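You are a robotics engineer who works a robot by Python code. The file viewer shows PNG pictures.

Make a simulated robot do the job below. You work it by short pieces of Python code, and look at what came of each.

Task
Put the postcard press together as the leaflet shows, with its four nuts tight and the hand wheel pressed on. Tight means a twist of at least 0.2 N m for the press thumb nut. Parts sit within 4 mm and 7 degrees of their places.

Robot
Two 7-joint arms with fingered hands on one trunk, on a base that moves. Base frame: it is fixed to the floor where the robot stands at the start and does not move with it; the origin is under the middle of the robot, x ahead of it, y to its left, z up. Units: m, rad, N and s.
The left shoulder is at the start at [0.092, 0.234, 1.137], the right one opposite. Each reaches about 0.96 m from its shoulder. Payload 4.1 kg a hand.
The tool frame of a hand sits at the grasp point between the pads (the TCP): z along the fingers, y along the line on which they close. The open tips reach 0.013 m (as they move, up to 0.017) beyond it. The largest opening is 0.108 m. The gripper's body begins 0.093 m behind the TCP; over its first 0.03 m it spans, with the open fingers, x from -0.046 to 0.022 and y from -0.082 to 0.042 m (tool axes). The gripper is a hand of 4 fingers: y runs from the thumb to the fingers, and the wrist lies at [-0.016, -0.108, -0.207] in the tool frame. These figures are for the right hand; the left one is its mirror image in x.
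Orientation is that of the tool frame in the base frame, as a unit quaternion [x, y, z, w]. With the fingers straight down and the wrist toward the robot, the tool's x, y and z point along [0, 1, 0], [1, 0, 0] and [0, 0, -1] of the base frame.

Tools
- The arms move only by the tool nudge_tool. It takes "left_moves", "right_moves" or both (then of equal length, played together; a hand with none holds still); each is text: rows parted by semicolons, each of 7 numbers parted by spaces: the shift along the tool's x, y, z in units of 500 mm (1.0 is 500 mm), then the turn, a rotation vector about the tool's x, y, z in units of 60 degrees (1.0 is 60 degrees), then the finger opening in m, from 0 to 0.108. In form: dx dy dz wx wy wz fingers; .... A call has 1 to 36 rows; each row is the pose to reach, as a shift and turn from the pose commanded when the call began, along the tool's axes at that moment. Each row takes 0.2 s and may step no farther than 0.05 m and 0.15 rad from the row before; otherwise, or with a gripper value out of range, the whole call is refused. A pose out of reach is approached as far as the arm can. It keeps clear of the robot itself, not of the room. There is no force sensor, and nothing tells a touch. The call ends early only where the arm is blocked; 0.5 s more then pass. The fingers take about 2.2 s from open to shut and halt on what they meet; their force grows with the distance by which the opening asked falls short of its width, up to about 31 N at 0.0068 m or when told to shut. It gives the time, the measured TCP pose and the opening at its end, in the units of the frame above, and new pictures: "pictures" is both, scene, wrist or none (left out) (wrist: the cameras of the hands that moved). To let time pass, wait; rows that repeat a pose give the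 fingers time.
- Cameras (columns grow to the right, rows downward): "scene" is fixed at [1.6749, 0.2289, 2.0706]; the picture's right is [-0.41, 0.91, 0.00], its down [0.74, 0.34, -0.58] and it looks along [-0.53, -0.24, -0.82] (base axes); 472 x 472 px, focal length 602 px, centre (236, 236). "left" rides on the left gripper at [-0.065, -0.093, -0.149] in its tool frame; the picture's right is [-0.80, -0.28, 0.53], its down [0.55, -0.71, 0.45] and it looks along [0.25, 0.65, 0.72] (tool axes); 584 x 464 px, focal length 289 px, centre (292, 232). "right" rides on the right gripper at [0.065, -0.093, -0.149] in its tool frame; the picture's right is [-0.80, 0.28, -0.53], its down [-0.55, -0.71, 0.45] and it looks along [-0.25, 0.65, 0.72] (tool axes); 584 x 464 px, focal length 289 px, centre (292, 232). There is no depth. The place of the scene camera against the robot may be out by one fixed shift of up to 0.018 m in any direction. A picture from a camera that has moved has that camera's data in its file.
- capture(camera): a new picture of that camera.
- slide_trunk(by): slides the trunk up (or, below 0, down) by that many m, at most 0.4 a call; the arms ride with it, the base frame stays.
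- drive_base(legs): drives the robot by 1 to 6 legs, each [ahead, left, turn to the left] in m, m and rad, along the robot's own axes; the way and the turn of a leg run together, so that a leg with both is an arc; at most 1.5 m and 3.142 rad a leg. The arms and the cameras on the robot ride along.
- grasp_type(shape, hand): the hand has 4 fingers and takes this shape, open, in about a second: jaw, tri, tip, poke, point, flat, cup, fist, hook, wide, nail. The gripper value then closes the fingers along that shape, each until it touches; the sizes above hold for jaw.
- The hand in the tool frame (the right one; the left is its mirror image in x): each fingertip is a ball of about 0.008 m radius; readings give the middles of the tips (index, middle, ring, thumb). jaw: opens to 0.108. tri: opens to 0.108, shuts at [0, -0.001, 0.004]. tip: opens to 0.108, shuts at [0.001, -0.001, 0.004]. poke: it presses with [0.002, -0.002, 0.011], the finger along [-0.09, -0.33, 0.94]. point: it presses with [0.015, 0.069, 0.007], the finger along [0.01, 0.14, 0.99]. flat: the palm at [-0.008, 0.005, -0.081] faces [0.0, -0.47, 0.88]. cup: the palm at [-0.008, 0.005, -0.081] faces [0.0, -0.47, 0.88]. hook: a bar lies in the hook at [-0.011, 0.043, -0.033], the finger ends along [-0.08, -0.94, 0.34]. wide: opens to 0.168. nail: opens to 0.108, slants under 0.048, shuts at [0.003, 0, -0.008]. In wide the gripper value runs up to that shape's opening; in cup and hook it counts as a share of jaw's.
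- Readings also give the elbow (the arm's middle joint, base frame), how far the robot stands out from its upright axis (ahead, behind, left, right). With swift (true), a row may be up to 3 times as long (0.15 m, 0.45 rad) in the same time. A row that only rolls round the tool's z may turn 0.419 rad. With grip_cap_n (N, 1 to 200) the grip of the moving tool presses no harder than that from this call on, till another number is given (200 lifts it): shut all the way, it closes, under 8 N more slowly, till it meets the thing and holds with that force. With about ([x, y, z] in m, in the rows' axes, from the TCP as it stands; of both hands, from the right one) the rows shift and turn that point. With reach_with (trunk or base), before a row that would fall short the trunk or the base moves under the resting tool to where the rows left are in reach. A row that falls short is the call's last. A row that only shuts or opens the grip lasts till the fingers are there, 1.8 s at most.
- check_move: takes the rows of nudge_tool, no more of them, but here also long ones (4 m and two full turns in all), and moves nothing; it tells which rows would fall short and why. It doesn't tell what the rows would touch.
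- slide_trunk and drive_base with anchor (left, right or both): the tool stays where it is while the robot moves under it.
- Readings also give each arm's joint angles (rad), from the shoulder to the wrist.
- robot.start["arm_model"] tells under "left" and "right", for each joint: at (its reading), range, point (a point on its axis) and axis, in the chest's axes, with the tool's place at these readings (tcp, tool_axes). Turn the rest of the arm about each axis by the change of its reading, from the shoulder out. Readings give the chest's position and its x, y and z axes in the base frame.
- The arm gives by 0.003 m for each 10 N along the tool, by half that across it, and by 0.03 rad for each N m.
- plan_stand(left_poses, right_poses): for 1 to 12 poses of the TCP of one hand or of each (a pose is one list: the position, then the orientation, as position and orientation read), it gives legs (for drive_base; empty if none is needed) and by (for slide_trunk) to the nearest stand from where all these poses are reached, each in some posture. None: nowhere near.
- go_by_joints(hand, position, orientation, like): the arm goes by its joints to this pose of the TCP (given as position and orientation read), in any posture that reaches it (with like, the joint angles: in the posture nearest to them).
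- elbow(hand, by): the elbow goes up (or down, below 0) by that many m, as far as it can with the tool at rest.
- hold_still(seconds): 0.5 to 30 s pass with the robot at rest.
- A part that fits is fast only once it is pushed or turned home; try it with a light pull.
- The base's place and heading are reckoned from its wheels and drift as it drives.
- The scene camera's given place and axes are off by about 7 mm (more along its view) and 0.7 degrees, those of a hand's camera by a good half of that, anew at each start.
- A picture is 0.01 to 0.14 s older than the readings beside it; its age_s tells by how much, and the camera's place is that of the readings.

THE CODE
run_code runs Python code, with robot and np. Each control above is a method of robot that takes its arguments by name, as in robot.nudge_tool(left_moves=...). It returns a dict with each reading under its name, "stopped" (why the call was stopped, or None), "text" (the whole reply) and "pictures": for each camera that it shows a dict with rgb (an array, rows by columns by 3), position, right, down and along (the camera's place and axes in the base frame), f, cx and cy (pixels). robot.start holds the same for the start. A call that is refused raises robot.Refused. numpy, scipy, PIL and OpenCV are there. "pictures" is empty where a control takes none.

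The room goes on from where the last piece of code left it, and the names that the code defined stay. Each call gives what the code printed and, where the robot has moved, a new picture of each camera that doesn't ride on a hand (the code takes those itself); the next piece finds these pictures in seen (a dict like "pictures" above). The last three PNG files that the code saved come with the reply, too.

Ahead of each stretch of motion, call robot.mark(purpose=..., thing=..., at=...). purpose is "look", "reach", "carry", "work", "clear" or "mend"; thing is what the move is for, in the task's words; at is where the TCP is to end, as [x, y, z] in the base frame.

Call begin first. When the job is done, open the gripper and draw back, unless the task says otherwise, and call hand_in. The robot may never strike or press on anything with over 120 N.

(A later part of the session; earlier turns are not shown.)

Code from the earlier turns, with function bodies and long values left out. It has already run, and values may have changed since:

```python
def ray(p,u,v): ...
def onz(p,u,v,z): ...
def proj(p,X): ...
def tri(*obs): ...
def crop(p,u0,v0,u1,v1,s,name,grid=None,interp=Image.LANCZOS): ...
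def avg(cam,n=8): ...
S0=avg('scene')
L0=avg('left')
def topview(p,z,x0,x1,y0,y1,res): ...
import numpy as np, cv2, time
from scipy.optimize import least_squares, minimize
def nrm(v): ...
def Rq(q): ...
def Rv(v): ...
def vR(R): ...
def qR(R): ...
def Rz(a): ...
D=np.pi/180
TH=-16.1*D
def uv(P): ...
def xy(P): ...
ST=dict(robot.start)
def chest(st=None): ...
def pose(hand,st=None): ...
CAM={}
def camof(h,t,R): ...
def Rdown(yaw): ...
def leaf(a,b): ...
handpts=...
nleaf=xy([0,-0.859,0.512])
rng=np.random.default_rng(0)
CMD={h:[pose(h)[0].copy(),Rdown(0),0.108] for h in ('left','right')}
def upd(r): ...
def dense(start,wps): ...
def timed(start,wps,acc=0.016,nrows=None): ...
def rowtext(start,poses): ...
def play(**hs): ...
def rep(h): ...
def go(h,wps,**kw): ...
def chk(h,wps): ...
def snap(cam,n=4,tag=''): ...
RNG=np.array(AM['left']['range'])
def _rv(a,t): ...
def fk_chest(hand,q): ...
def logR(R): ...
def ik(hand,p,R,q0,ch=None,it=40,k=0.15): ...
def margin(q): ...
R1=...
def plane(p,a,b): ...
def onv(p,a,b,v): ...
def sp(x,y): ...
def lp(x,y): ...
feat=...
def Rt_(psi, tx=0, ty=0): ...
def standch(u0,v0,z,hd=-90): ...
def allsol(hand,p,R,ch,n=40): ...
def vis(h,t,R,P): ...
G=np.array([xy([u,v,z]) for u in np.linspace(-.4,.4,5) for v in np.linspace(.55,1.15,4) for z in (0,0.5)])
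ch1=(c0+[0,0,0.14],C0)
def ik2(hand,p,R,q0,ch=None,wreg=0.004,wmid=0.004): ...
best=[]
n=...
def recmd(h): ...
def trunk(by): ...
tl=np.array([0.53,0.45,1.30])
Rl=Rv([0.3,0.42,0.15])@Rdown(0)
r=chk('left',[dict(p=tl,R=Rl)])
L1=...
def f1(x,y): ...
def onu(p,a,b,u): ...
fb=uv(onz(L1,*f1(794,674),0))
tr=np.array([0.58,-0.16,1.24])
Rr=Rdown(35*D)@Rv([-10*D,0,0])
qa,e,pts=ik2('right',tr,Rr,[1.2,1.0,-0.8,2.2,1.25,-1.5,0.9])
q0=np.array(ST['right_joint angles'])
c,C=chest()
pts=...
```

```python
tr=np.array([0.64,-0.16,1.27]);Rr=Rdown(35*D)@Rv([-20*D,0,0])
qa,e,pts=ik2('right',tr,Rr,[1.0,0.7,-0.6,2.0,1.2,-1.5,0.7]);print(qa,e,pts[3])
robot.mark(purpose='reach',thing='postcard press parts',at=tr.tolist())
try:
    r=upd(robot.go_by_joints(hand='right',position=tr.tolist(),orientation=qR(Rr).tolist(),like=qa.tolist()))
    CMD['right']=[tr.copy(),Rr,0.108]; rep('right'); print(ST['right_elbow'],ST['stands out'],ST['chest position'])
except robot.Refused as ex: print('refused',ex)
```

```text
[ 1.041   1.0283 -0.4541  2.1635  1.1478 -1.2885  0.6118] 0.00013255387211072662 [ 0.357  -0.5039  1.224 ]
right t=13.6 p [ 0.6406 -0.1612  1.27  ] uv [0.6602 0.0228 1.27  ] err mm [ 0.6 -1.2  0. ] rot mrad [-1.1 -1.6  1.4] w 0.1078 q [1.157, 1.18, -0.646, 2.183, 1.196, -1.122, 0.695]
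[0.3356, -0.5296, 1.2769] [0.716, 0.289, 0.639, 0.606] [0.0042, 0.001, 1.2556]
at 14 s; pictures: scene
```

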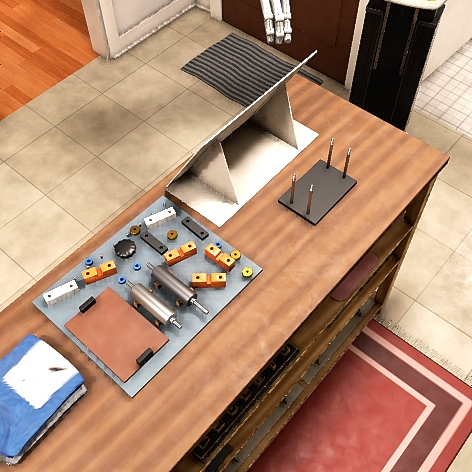

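```python
U0,V0=0.93,0.765
def rob2tab(P): P=np.array(P,float); return np.stack([U0+P[...,1],V0-P[...,0],P[...,2]],-1)
def tab2rob(P): P=np.array(P,float); return np.stack([V0-P[...,1],P[...,0]-U0,P[...,2]],-1)
K=tab2rob([[u,v,0.9] for u in np.linspace(.95,1.34,5) for v in np.linspace(-.08,.23,4)])
Kb=tab2rob([[u,v,z] for u in (.6,.75) for v in (.175,.225) for z in (.89,1.0)])
best=[]
for i in range(30000):
    P=np.array([rng.uniform(.45,.7),rng.uniform(.1,.5),rng.uniform(1.19,1.3)]); w=rng.normal(size=3)*[.35,.35,.4]+[0,0,-.8]
    R=Rv(w)@Rdown(0); s=vis('left',P,R,K).mean()+0.3*vis('left',P,R,Kb).mean()
    if s>=1:
        c=camof('left',P,R); d=np.mean((K-c['position'])@c['along'])
        best.append((s-2*d-0.3*np.linalg.norm(vR(R@Rdown(-70*D).T)),s,d,P,w))
best.sort(key=lambda x:-x[0]);n=0
for b in best[:200]:
    q,e,pts=ik2('left',b[3],Rv(b[4])@Rdown(0),[1.1,0.8,-0.8,1.9,1.3,-1.4,0.3])
    if e<2e-3 and margin(q)>0.1:
        print(np.round(b[:3],2),b[3],b[4],q.round(2),pts[3].round(2));n+=1
        if n>8:break
```

```text
[0.31 1.25 0.46] [0.6882 0.3293 1.2166] [ 0.0291 -0.0498 -1.212 ] [ 1.23  1.16 -0.65  1.48  1.89 -1.47 -0.59] [0.35 0.52 1.29]
[0.26 1.25 0.48] [0.6577 0.2968 1.2268] [ 0.0782 -0.0252 -1.3354] [ 1.27  1.18 -0.68  1.6   1.94 -1.49 -0.59] [0.34 0.52 1.3 ]
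[0.25 1.25 0.46] [0.6796 0.3002 1.2374] [ 0.0951 -0.1102 -1.4056] [ 1.28  1.15 -0.65  1.51  1.94 -1.5  -0.73] [0.36 0.51 1.3 ]
[0.24 1.25 0.5 ] [0.6533 0.3018 1.2518] [ 0.0453 -0.0196 -1.2041] [ 1.29  1.22 -0.67  1.62  1.93 -1.47 -0.44] [0.34 0.53 1.31]
[0.24 1.3  0.48] [0.5889 0.337  1.2103] [ 0.1589 -0.2693 -1.2311] [ 0.74  1.33 -0.17  2.01  1.82 -1.31 -0.51] [0.24 0.59 1.23]
[0.24 1.25 0.47] [0.6403 0.3037 1.2517] [ 0.1401 -0.1764 -1.1822] [ 1.12  1.27 -0.49  1.83  1.81 -1.36 -0.41] [0.31 0.55 1.29]
[0.23 1.21 0.46] [0.649  0.2876 1.2091] [ 0.2114 -0.0535 -1.2974] [ 1.21  1.22 -0.67  1.79  1.79 -1.4  -0.49] [0.33 0.54 1.29]
[0.23 1.25 0.48] [0.6936 0.3679 1.2197] [-0.1883 -0.0776 -1.2262] [ 1.25  1.13 -0.6   1.18  2.06 -1.59 -0.75] [0.36 0.51 1.29]
[0.23 1.25 0.48] [0.6461 0.3155 1.2407] [ 0.1285 -0.1394 -1.3036] [ 1.16  1.25 -0.54  1.71  1.9  -1.43 -0.58] [0.32 0.55 1.29]
at 14 s; pictures: none, as the robot has not moved
```

```python
tl=np.array([0.66,0.29,1.21]);Rl=Rdown(-72*D)
r=chk('left',[dict(p=tl,R=Rl)])
assert 'short' not in r['text']
robot.mark(purpose='reach',thing='postcard press parts',at=xy(rob2tab(tl)).tolist())
go('left',[dict(p=tl,R=Rl)])
L2=snap('left',4,'start pose travel'); R2=snap('right',4,'start pose travel')
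def drive(legs,**kw):
    x0=np.array(ST['robot x, y, heading'])
    r=upd(robot.drive_base(legs=legs,**kw))
    for h in CMD: CMD[h][0],CMD[h][1]=recmd(h)
    x=ST['robot x, y, heading']; print('base',x,'uv',uv([x[0],x[1],0])[:2],'hd',(x[2]-TH)/D,ST['stands out'],'t',ST['clock'])
    return r
d=xy([-0.01,0.42,0])
r=drive([[d[0],d[1],0]])
S1=snap('scene',2); crop(S1,330,0,472,330,4,'s.png',grid=20)
L3=snap('left',3,'leg1'); crop(L3,0,0,584,464,2,'l.png',grid=40)
```

```text
13 rows; every row is in reach
left fingertips at the last pose, as now bent (base frame): [[0.67, 0.23, 1.207], [0.688, 0.235, 1.207], [0.705, 0.24, 1.211], [0.647, 0.351, 1.209]]
left t=16.6 p [0.6573 0.2913 1.2097] uv [0.5507 0.4622 1.2097] err mm [-2.7  1.3 -0.3] rot mrad [ 2.3 -1.7  3.3] w 0.1073 q [1.367, 1.269, -0.909, 1.62, 2.061, -1.328, -0.553]
base [0.1065, 0.4121, 0.0] uv [-0.012   0.4255] hd 16.1 [0.717, 0.289, 0.605, 0.606] t 19.9
at 20 s; pictures: scene, s.png, l.png
```

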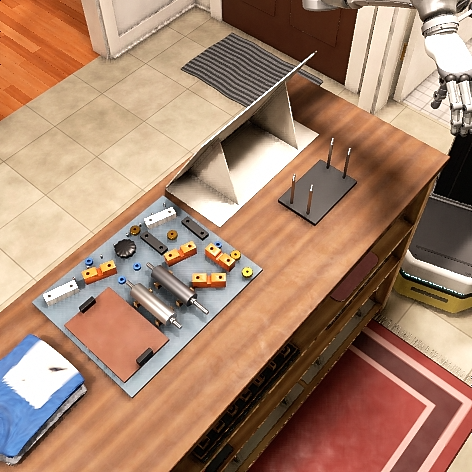

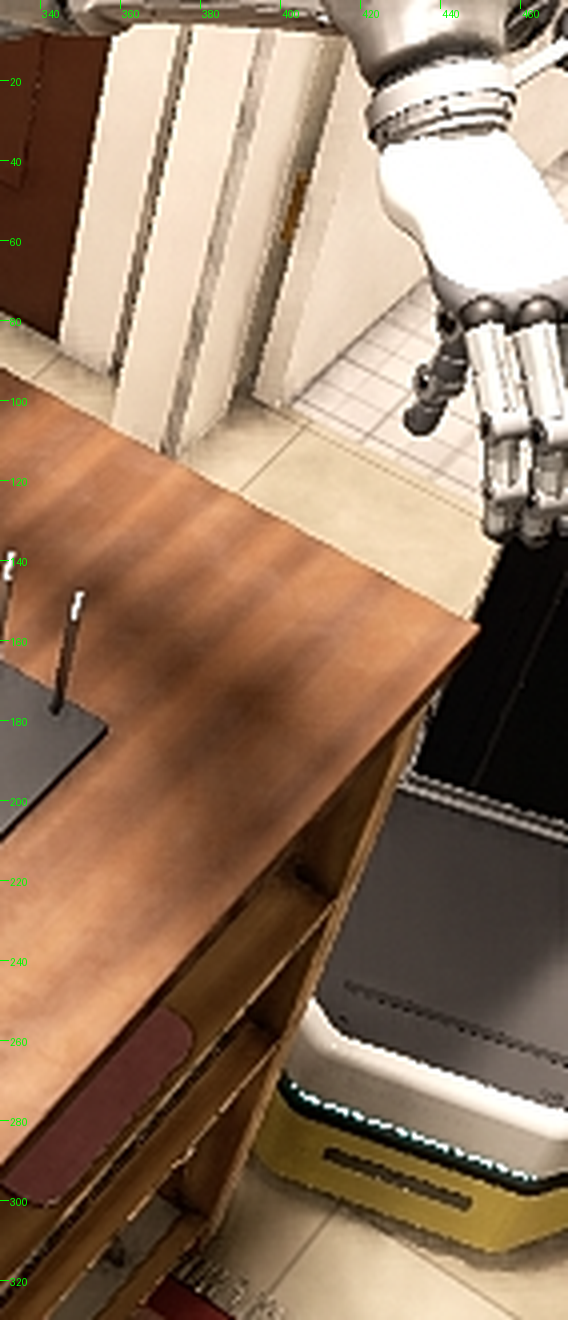

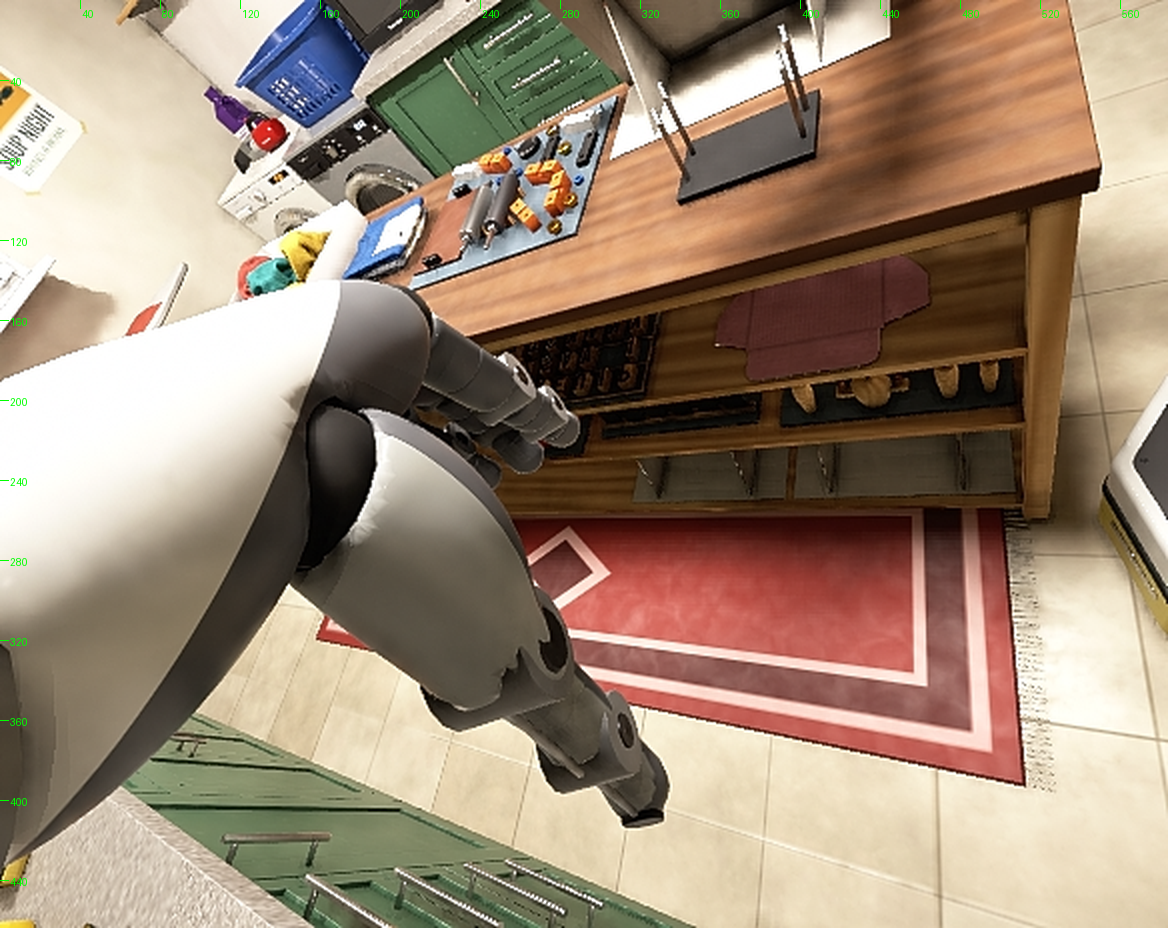

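```python
b=np.array(ST['robot x, y, heading'])
for a in [(398,294),(453,312.5),(472,308)]:
    print([ (onz(S1,*a,z)-[b[0],b[1],0]).round(3) for z in (0.0,0.04)])
for a in [(1100,520),(1168,625)]:
    print([ (onz(L3,a[0]/2,a[1]/2,z)-[b[0],b[1],0]).round(3) for z in (0.04,0.12)])
print('frame',uv(onz(S1,371,113,0)),uv(onz(S1,393,99,0)))
print('table corner',uv(tri((S1,449.5,156.5),(L3,550,84))[0]), uv(onz(L3,550,84,0.88)), 'leg',uv(onz(L3,525,259,0)))
oct_=np.array([[.29,.19],[.19,.29],[-.19,.29],[-.29,.19],[-.29,-.19],[-.19,-.29],[.19,-.29],[.29,-.19]])
outl=np.vstack([np.linspace(oct_[i],oct_[(i+1)%8],8) for i in range(8)])
def boxd(P,u0,u1,v0,v1): return np.hypot(np.maximum(0,np.maximum(u0-P[:,0],P[:,0]-u1)),np.maximum(0,np.maximum(v0-P[:,1],P[:,1]-v1))).min()
def clear(u,v,h):
    R=Rz(h)[:2,:2];P=outl@R.T+[u,v]; er=R@[0.336,-0.53]+[u,v]; el=R@[0.34,0.53]+[u,v]
    return np.array([boxd(P,.3365,3,-.12,.398),boxd(P,.2,.85,1.14,2),boxd(P,-.5,.1,1.17,2),boxd(P,-1,-.47,-1,2),er[0]-0.076+0.47,boxd(el[None],-.5,.1,1.17,2)-.076])
def simlegs(x,legs,arc=True):
    x=np.array(x,float);out=[]
    for a,l,t in legs:
        h0=x[2]
        for i in range(40):
            h=x[2]+t/80 if arc else h0
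            x[:2]+=Rz(h)[:2,:2]@[a/40,l/40];x[2]+=t/40;out.append(clear(*x))
        print('  end',x[:2].round(3),round(x[2]/D,1))
    print('  min clear table,oven,fridge,wall,Relbow,Lelbow',np.min(out,0).round(3)); return x
def leg_to(x,u,v,hd):
    t=hd*D-x[2]; d=Rz(-x[2])[:2,:2]@(np.array([u,v])-x[:2])
    V=np.array([[np.sin(t),-(1-np.cos(t))],[1-np.cos(t),np.sin(t)]])/t if abs(t)>1e-6 else np.eye(2)
    return list(np.linalg.solve(V,d))+[t]
x=np.array([*uv([b[0],b[1],0])[:2],b[2]-TH])
l1=leg_to(x,0.0,0.68,-35); l2=leg_to(np.array([0,.68,-35*D]),0.13,0.765,-90)
print(l1,l2); simlegs(x,[l1,l2]); simlegs(x,[l1,l2],False)
```

```text
[array([ 0.222, -0.095,  0.   ]), array([ 0.248, -0.096,  0.04 ])]
[array([0.214, 0.121, 0.   ]), array([0.24 , 0.115, 0.04 ])]
[array([0.164, 0.184, 0.   ]), array([0.191, 0.177, 0.04 ])]
[array([ 0.262, -0.109,  0.04 ]), array([ 0.28 , -0.081,  0.12 ])]
[array([0.251, 0.088, 0.04 ]), array([0.27 , 0.105, 0.12 ])]
frame [-0.566  -0.2501  0.    ] [-0.723  -0.2219  0.    ]
table corner [0.3356 0.3998 0.876 ] [0.3386 0.4085 0.88  ] leg [0.3387 0.3726 0.    ]
[np.float64(-0.031011831654748096), np.float64(0.2616232065636907), np.float64(-0.8918632477691024)] [np.float64(-0.015974923974742455), np.float64(0.1606577514460754), np.float64(-0.9599310885968813)]
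  end [0.   0.68] -35.0
  end [0.13  0.765] -90.0
  min clear table,oven,fridge,wall,Relbow,Lelbow [ 0.022  0.056  0.085  0.105 -0.006  0.084]
  end [-0.114  0.668] -35.0
  end [-0.035  0.809] -90.0
  min clear table,oven,fridge,wall,Relbow,Lelbow [ 0.022  0.061  0.068  0.009 -0.171  0.084]
at 20 s; pictures: none, as the robot has not moved
```

```python
r=drive([[float(a) for a in l1]])
```

```text
base [0.194, 0.659, -0.897] uv [0.0036 0.687 ] hd -35.29431422323484 [0.717, 0.289, 0.606, 0.605] t 22.6
at 23 s; pictures: scene
```

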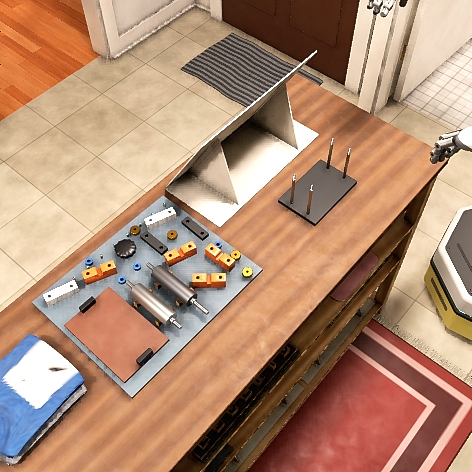

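```python
b=np.array(ST['robot x, y, heading']);x=np.array([*uv([b[0],b[1],0])[:2],b[2]-TH])
l2=leg_to(x,0.14,0.748,-90); l3=[0,0.79,0]
simlegs(x,[l2,l3])
r=drive([[float(a) for a in l2],l3])
L4=snap('left',6,'arrive'); R4=snap('right',6,'arrive'); S4=snap('scene',4,'arrive')
crop(L4,0,0,584,464,2.4,'l.png',grid=40);crop(R4,0,0,584,464,2.4,'r.png',grid=40)
rep('left');rep('right');print(ST['chest position'],ST['chest axes'])
```

```text
end [0.14  0.748] -90.0
  end [0.93  0.748] -90.0
  min clear table,oven,fridge,wall,Relbow,Lelbow [0.06  0.064 0.091 0.13  0.004 0.482]
base [1.1202, 0.4827, -1.811] uv [0.9424 0.7744] hd -87.66265669819208 [0.714, 0.292, 0.599, 0.598] t 29.2
left t=29.2 p [ 1.2545 -0.2218  1.2121] uv [1.2668 0.1348 1.2121] err mm [ 0.5 -1.8 -1.2] rot mrad [-0.6 -0.9 -0.9] w 0.1078 q [1.37, 1.222, -0.925, 1.557, 2.047, -1.339, -0.576]
right t=29.2 p [ 0.8187 -0.097   1.2716] uv [0.8135 0.1338 1.2716] err mm [-1.1  0.2  0. ] rot mrad [ 1.5  0.8 -0. ] w 0.1078 q [1.148, 1.159, -0.663, 2.138, 1.19, -1.105, 0.661]
[1.1313, 0.4977, 1.2601] [[-0.2374, -0.9713, 0.0114], [0.9714, -0.2375, -0.0034], [0.006, 0.0102, 0.9999]]
at 29 s; pictures: scene, l.png, r.png
```

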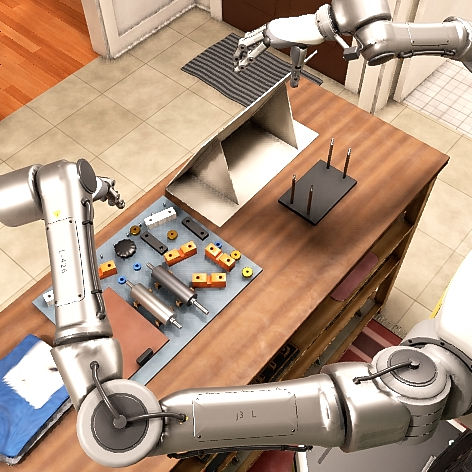

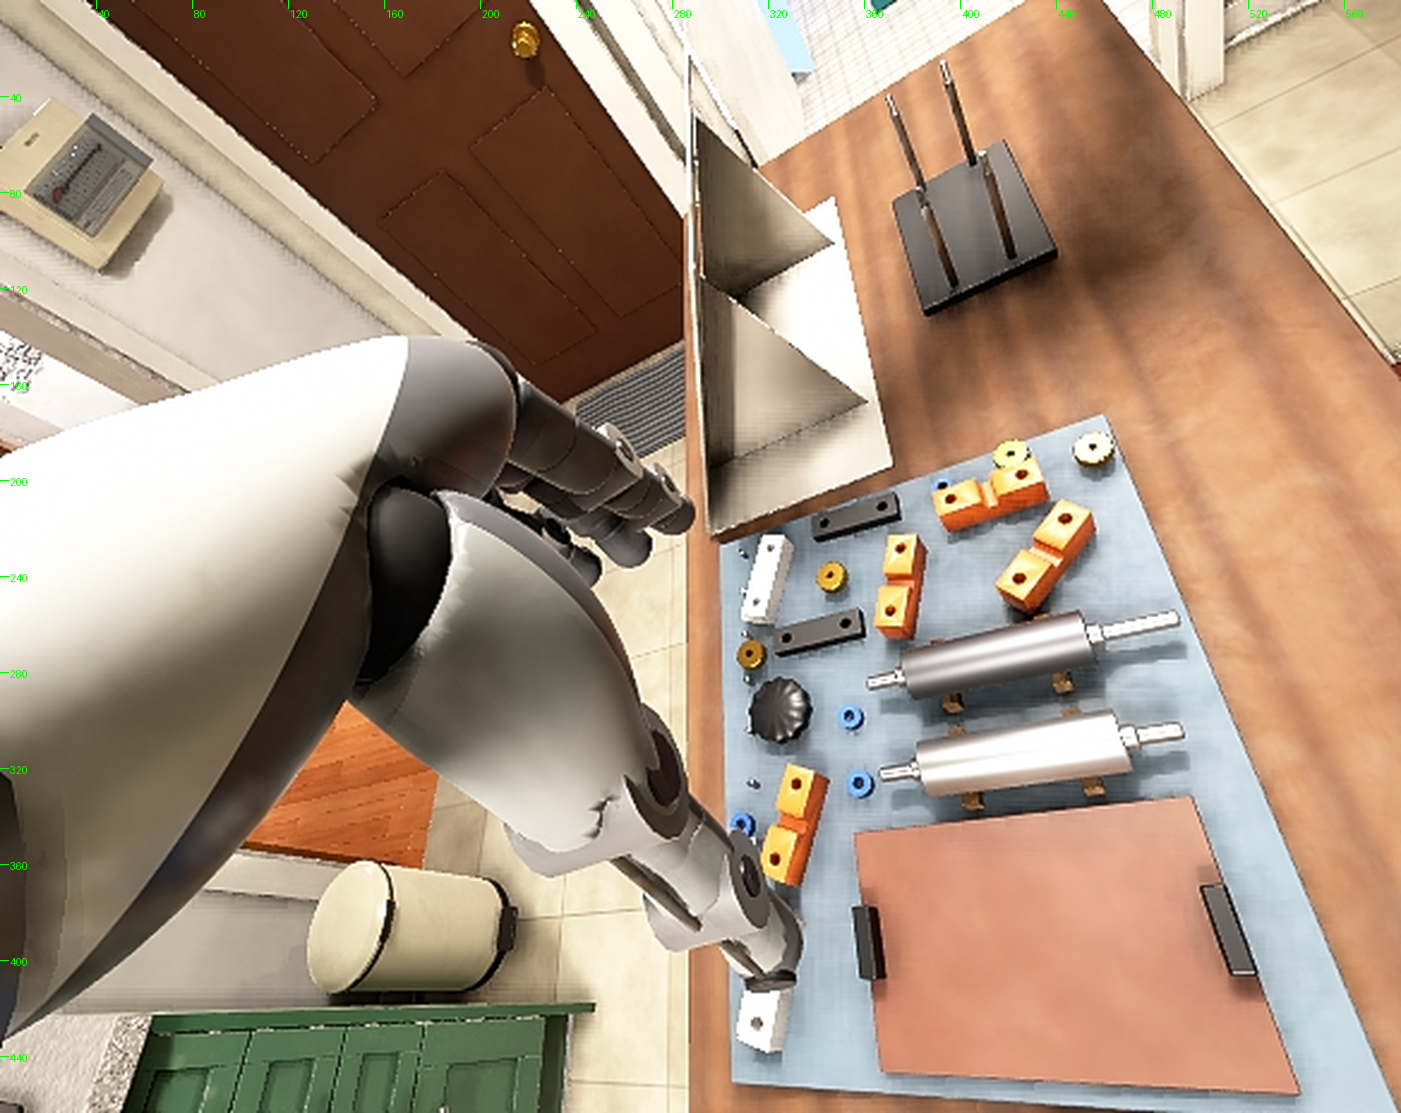

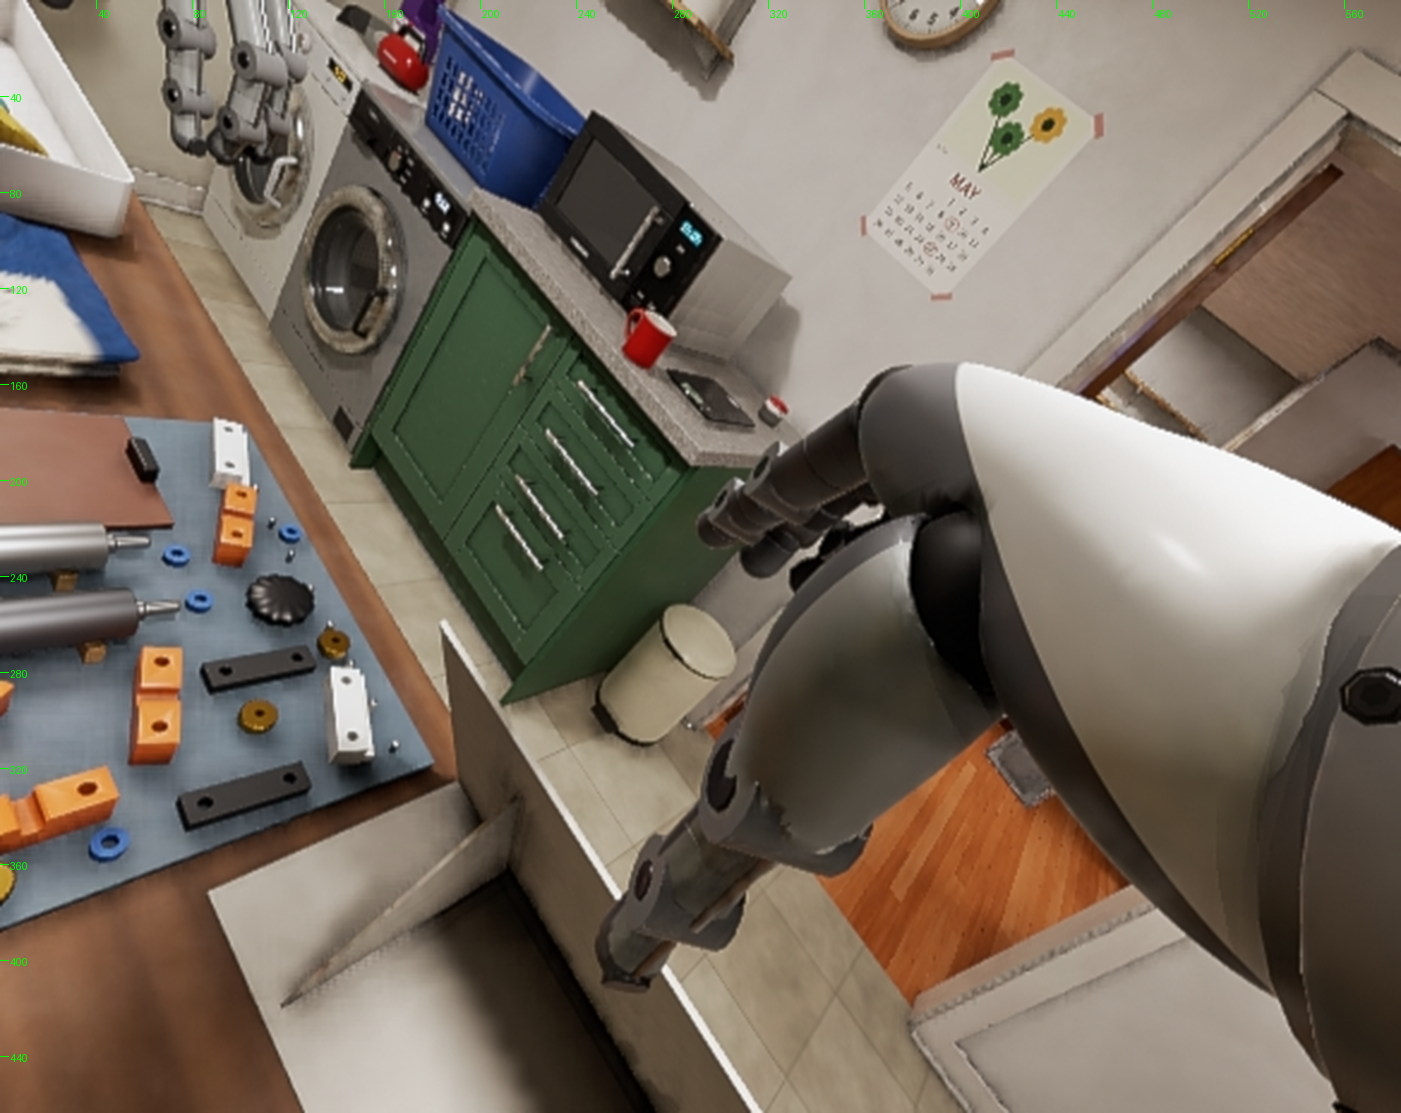

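```python
crop(L4,290,160,510,380,6.5,'a.png',grid=20)
crop(L4,350,15,460,140,10,'b.png',grid=10)
crop(R4,0,165,190,395,6,'c.png',grid=20)
```

```text
at 29 s; pictures: a.png, b.png, c.png
```

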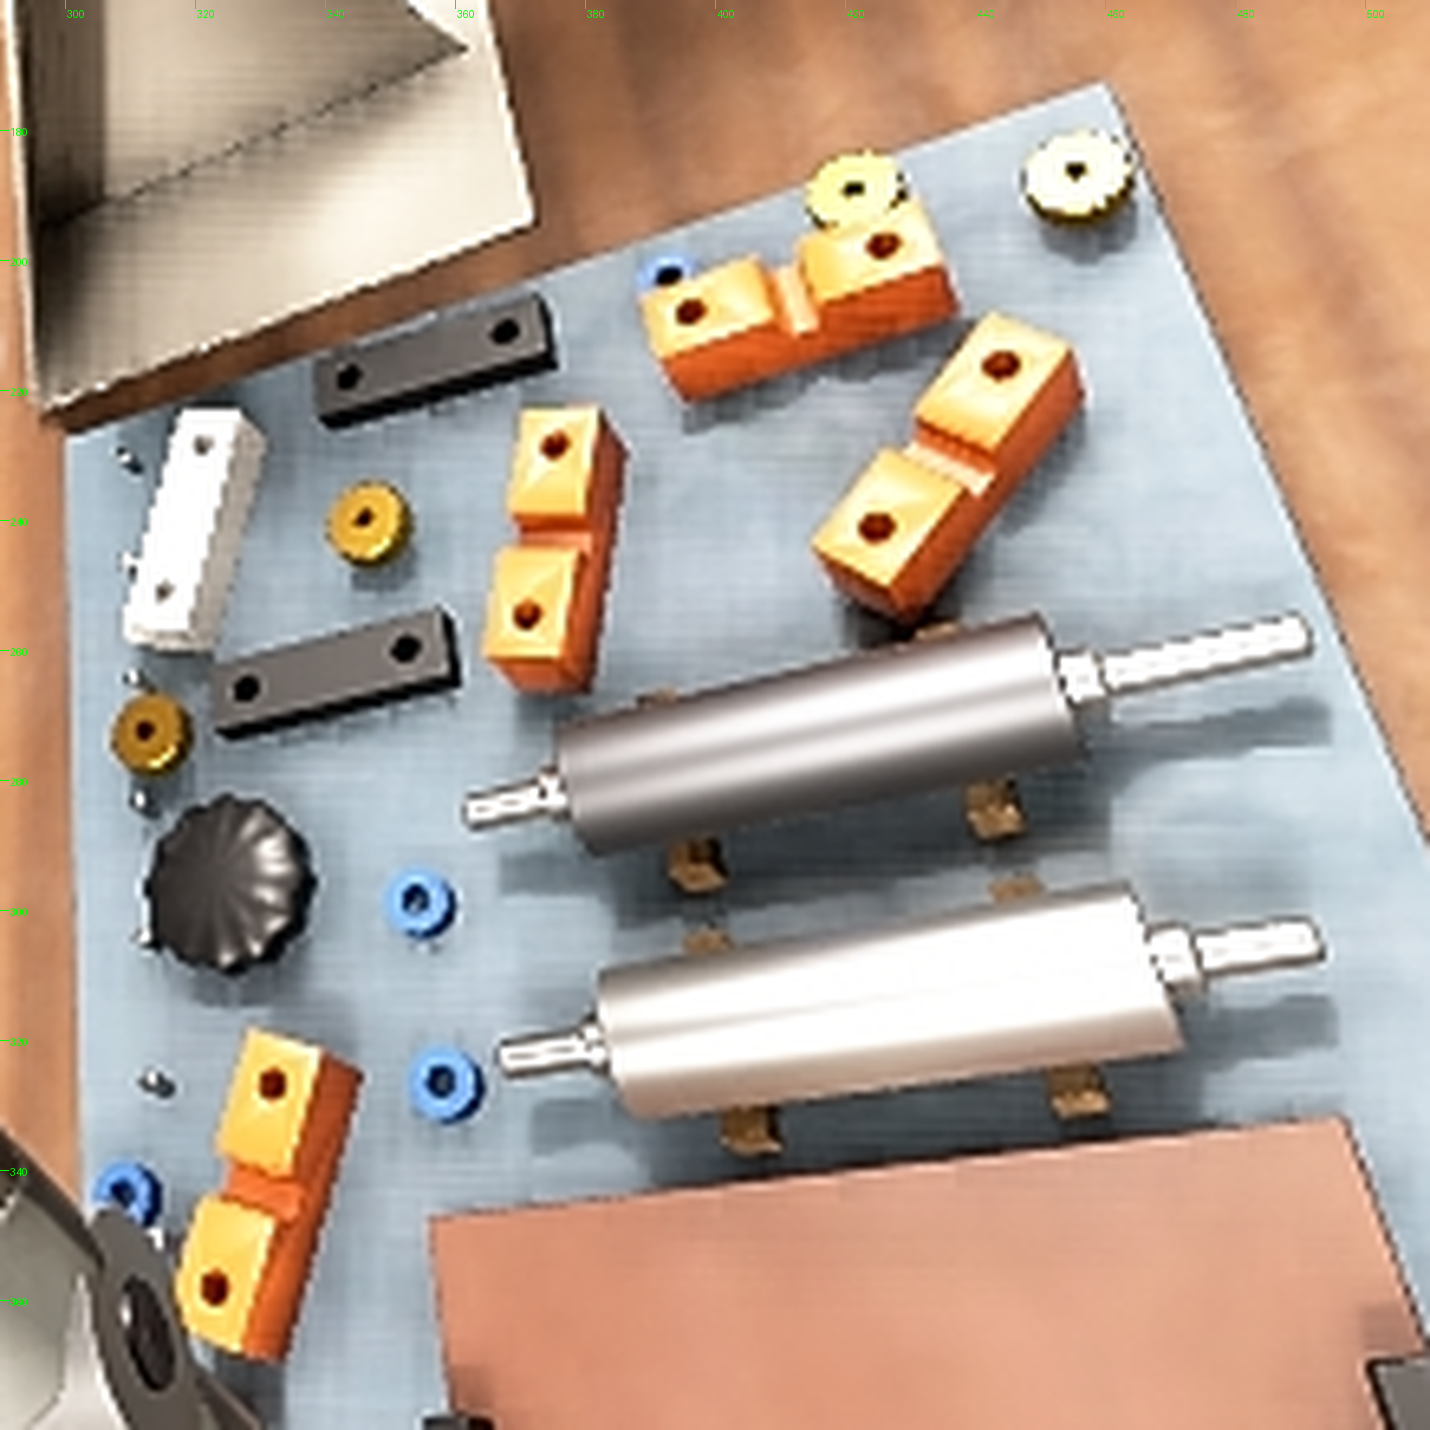

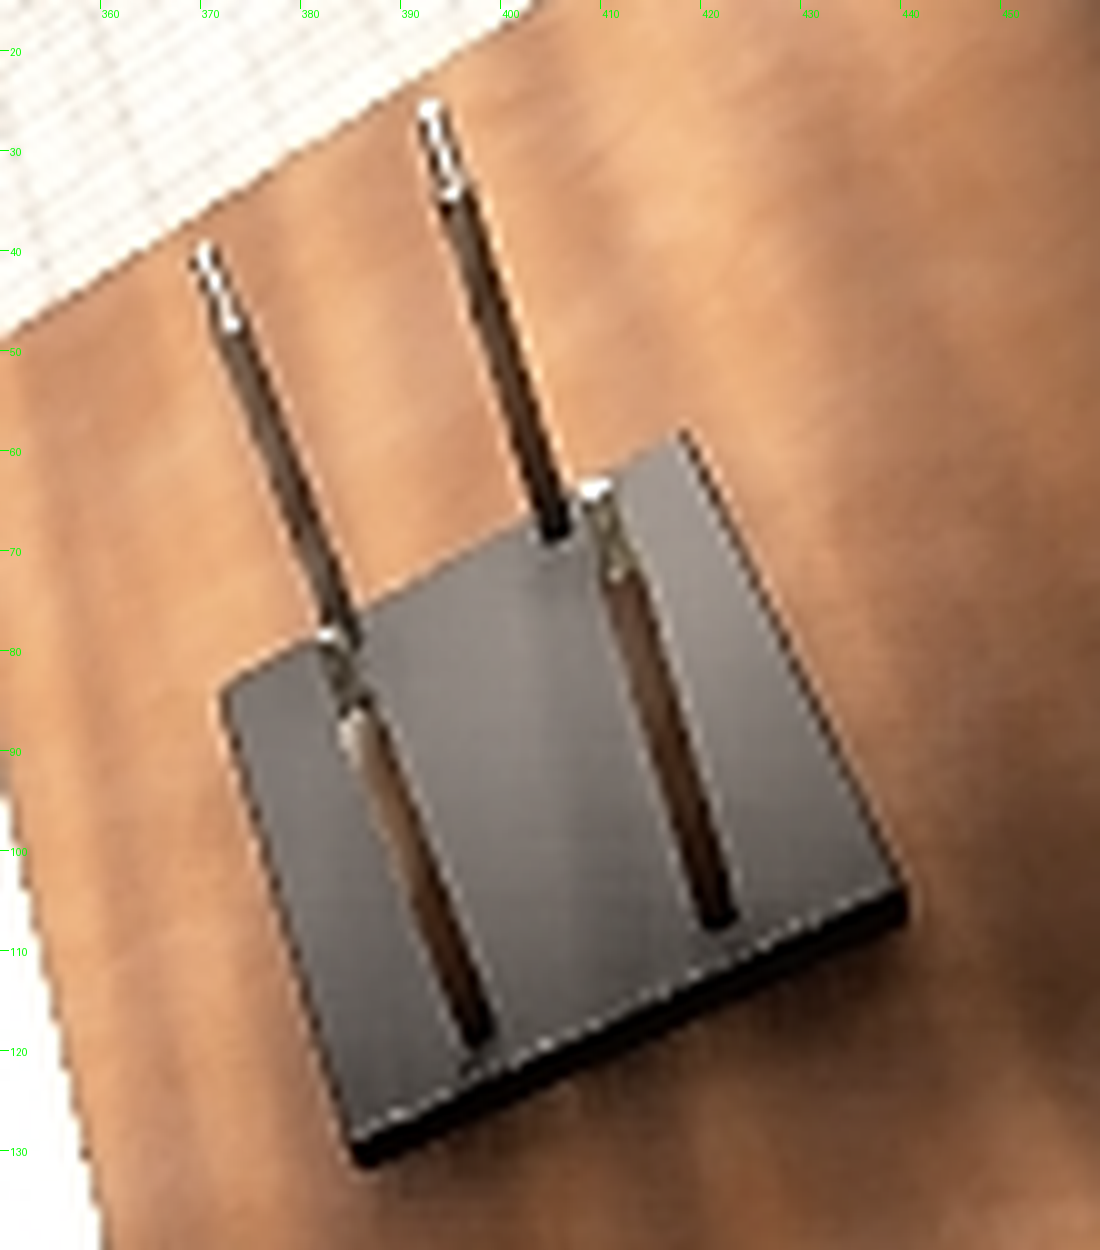

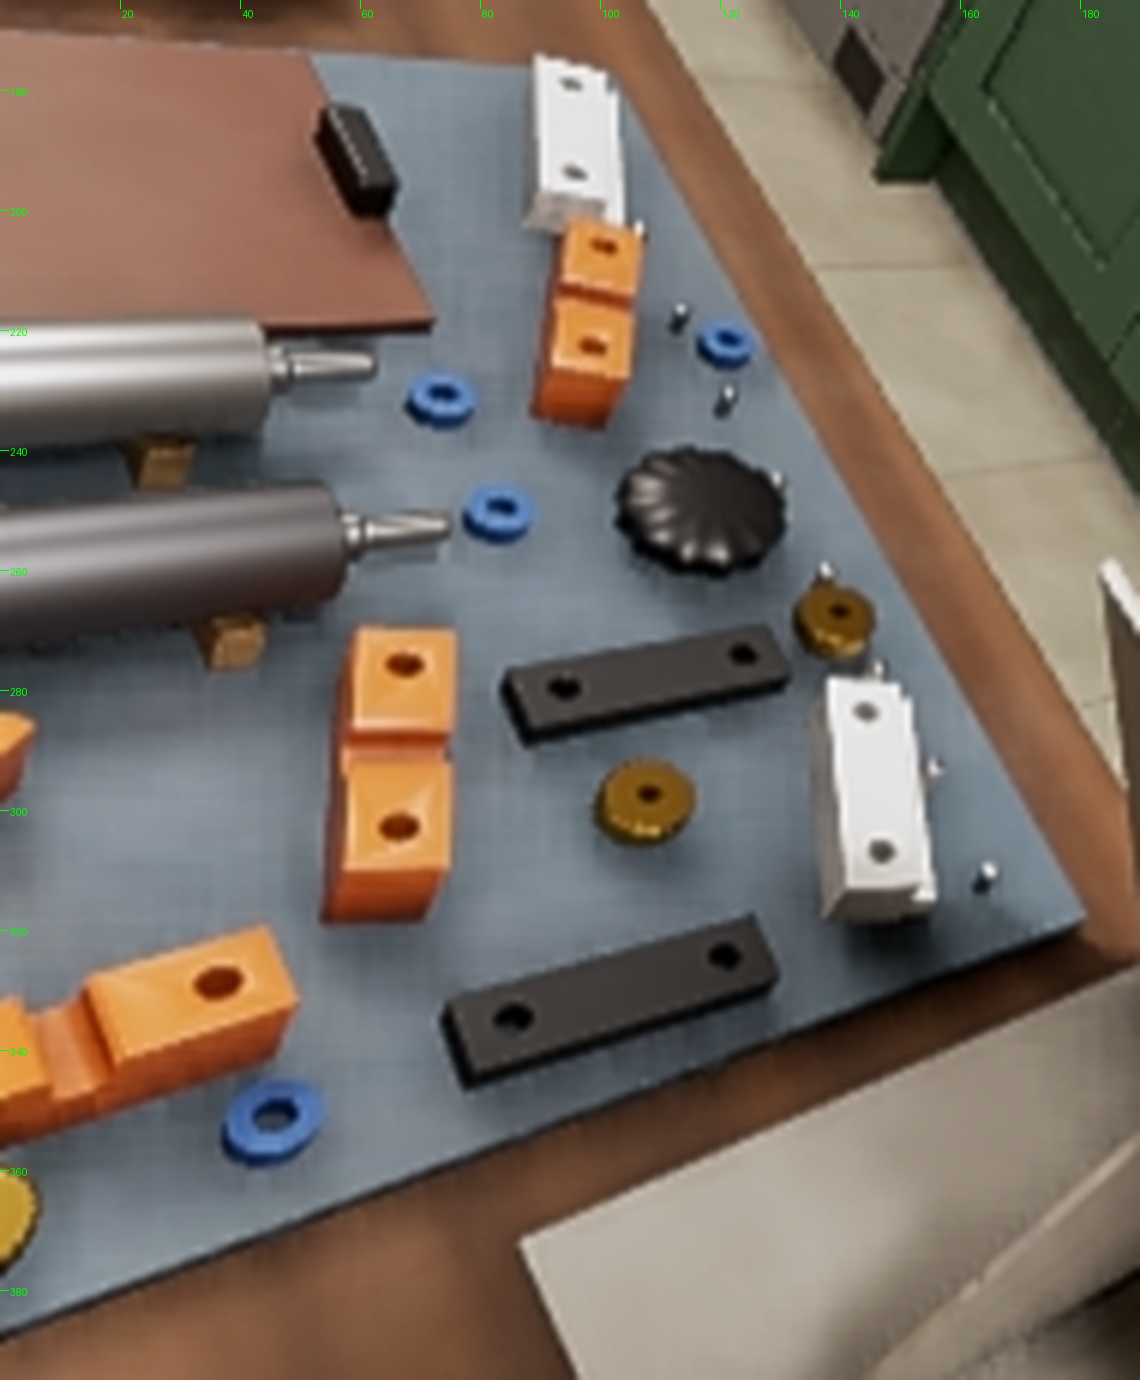

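```python
from scipy import ndimage as ndi
def dark(p,u,v,r=4,ch=1,sign=1,info=False,frac=0.5):
    img=p['rgb'][...,ch].astype(np.float32)*sign
    K=8;n=int(r*K)
    g=(np.arange(-n,n+1)/K).astype(np.float32)
    X,Y=np.meshgrid(g,g)
    w=cv2.remap(img,X+np.float32(u-0.5),Y+np.float32(v-0.5),cv2.INTER_CUBIC,borderMode=cv2.BORDER_REPLICATE)
    rr=np.hypot(X,Y); lo=np.percentile(w[rr<r*0.4],20); hi=np.percentile(w[(rr>r*.75)&(rr<=r)],50)
    m=(w<lo+(hi-lo)*frac)&(rr<=r); lab,k=ndi.label(m)
    if k==0: return None
    ids=lab[(rr<r*0.4)&m]
    if len(ids)==0: return None
    m=ndi.binary_fill_holes(lab==np.bincount(ids).argmax())
    touch=(m&(rr>r-0.3)).sum()
    c=(u+X[m].mean(),v+Y[m].mean())
    if info:
        ev=np.linalg.eigvalsh(np.cov(np.stack([X[m],Y[m]]))); return c,touch,4*np.sqrt(ev)
    return c if touch<5 else None
OBS=[]   # (pic,name,uv,sigma)
def addobs(p,name,a,s=0.5): OBS.append((p,name,np.array(a,float),s))
def addhole(p,name,a,r,ch=1,s=0.25):
    c=dark(p,*a,r,ch)
    if c is None or np.hypot(c[0]-a[0],c[1]-a[1])>1.5: print('manual',name,p.get('tag'),a,c); addobs(p,name,a,0.5)
    else: addobs(p,name,c,s)
for p,cam,tag,g in ((S0,'scene','S0',None),(L0,'left','L0',0),(R1,'right','R1',0),(L2,'left','L2',0),(L3,'left','L3',1),(L4,'left','L4',2),(R4,'right','R4',2)):
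    p['cam']=cam;p['tag']=tag;p['g']=g
for k,(a,b) in feat.items():
    if k[0] in 'owkn' and k!='wheel':
        addhole(S0,k,sp(*a),3.0)
        if b: addhole(L0,k,lp(*b),4.2)
    elif k[:3]=='bed':
        addobs(S0,k,sp(*a),0.4)
        if b: addobs(L0,k,lp(*b),0.6)
def a4(x,y): return (290+x/6.5,160+y/6.5)
for k,a in {'o1a':(876,526),'o1b':(1000,365),'o2a':(690,311),'o2b':(882,244),'o3a':(526,613),'o3b':(554,444),'o4a':(214,1288),'o4b':(272,1083),'w1a':(163,592),'w1b':(202,444),'k1a':(348,378),'k1b':(505,331),'k2a':(245,688),'k2b':(404,648),'n1':(1075,171),'n2':(854,188),'n3':(364,517),'n4':(144,731)}.items():
    addhole(L4,k,a4(*a),3.8)
addhole(L4,'w2a',(757/2.4,1023/2.4),3.8)
for k,a in {'bed1':a4(429,1217),'bed2':a4(1342,1117),'bed3':(1299/2.4,1093/2.4),'bed4':(882/2.4,1072/2.4)}.items(): addobs(L4,k,a,0.5)
def c4(x,y): return (x/6,165+y/6)
for k,a in {'o2a':(218,983),'o3a':(404,664),'o3b':(398,826),'o4a':(603,246),'o4b':(592,346),'w1a':(866,711),'w1b':(881,851),'w2a':(571,83),'w2b':(574,172),'k1a':(724,957),'k1b':(513,1017),'k2a':(743,654),'k2b':(564,688),'n3':(649,793),'n4':(839,610)}.items():
    addhole(R4,k,c4(*a),6 if k=='o2a' else 4.5 if k[0] in 'ok' else 3.6)
addobs(R4,'bed1',c4(433,319),0.5);addobs(R4,'bed4',c4(310,55),0.6)
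def b1(x,y): return (225+x/8,140+y/8)
for k,a in {'w1a':(327,859),'k2a':(333,779),'k2b':(168,648),'n4':(468,839)}.items(): addhole(R1,k,b1(*a),3.2)
for k,a in {'sA':(409.4,63.8),'sB':(382.9,78.6),'sC':(393.0,25.7),'sD':(370.4,40.0),'cA':(440.5,103.6),'cB':(385.3,129.0),'cC':(418.4,58.0),'cD':(371.9,84.0)}.items(): addobs(L4,k,a,0.4)
crop(S0,270,130,365,230,12,'a.png',grid=10)
crop(L0,395,200,570,395,7,'b.png',grid=10)
crop(L3,315,0,420,110,11,'c.png',grid=10)
```

```text
at 29 s; pictures: a.png, b.png, c.png
```

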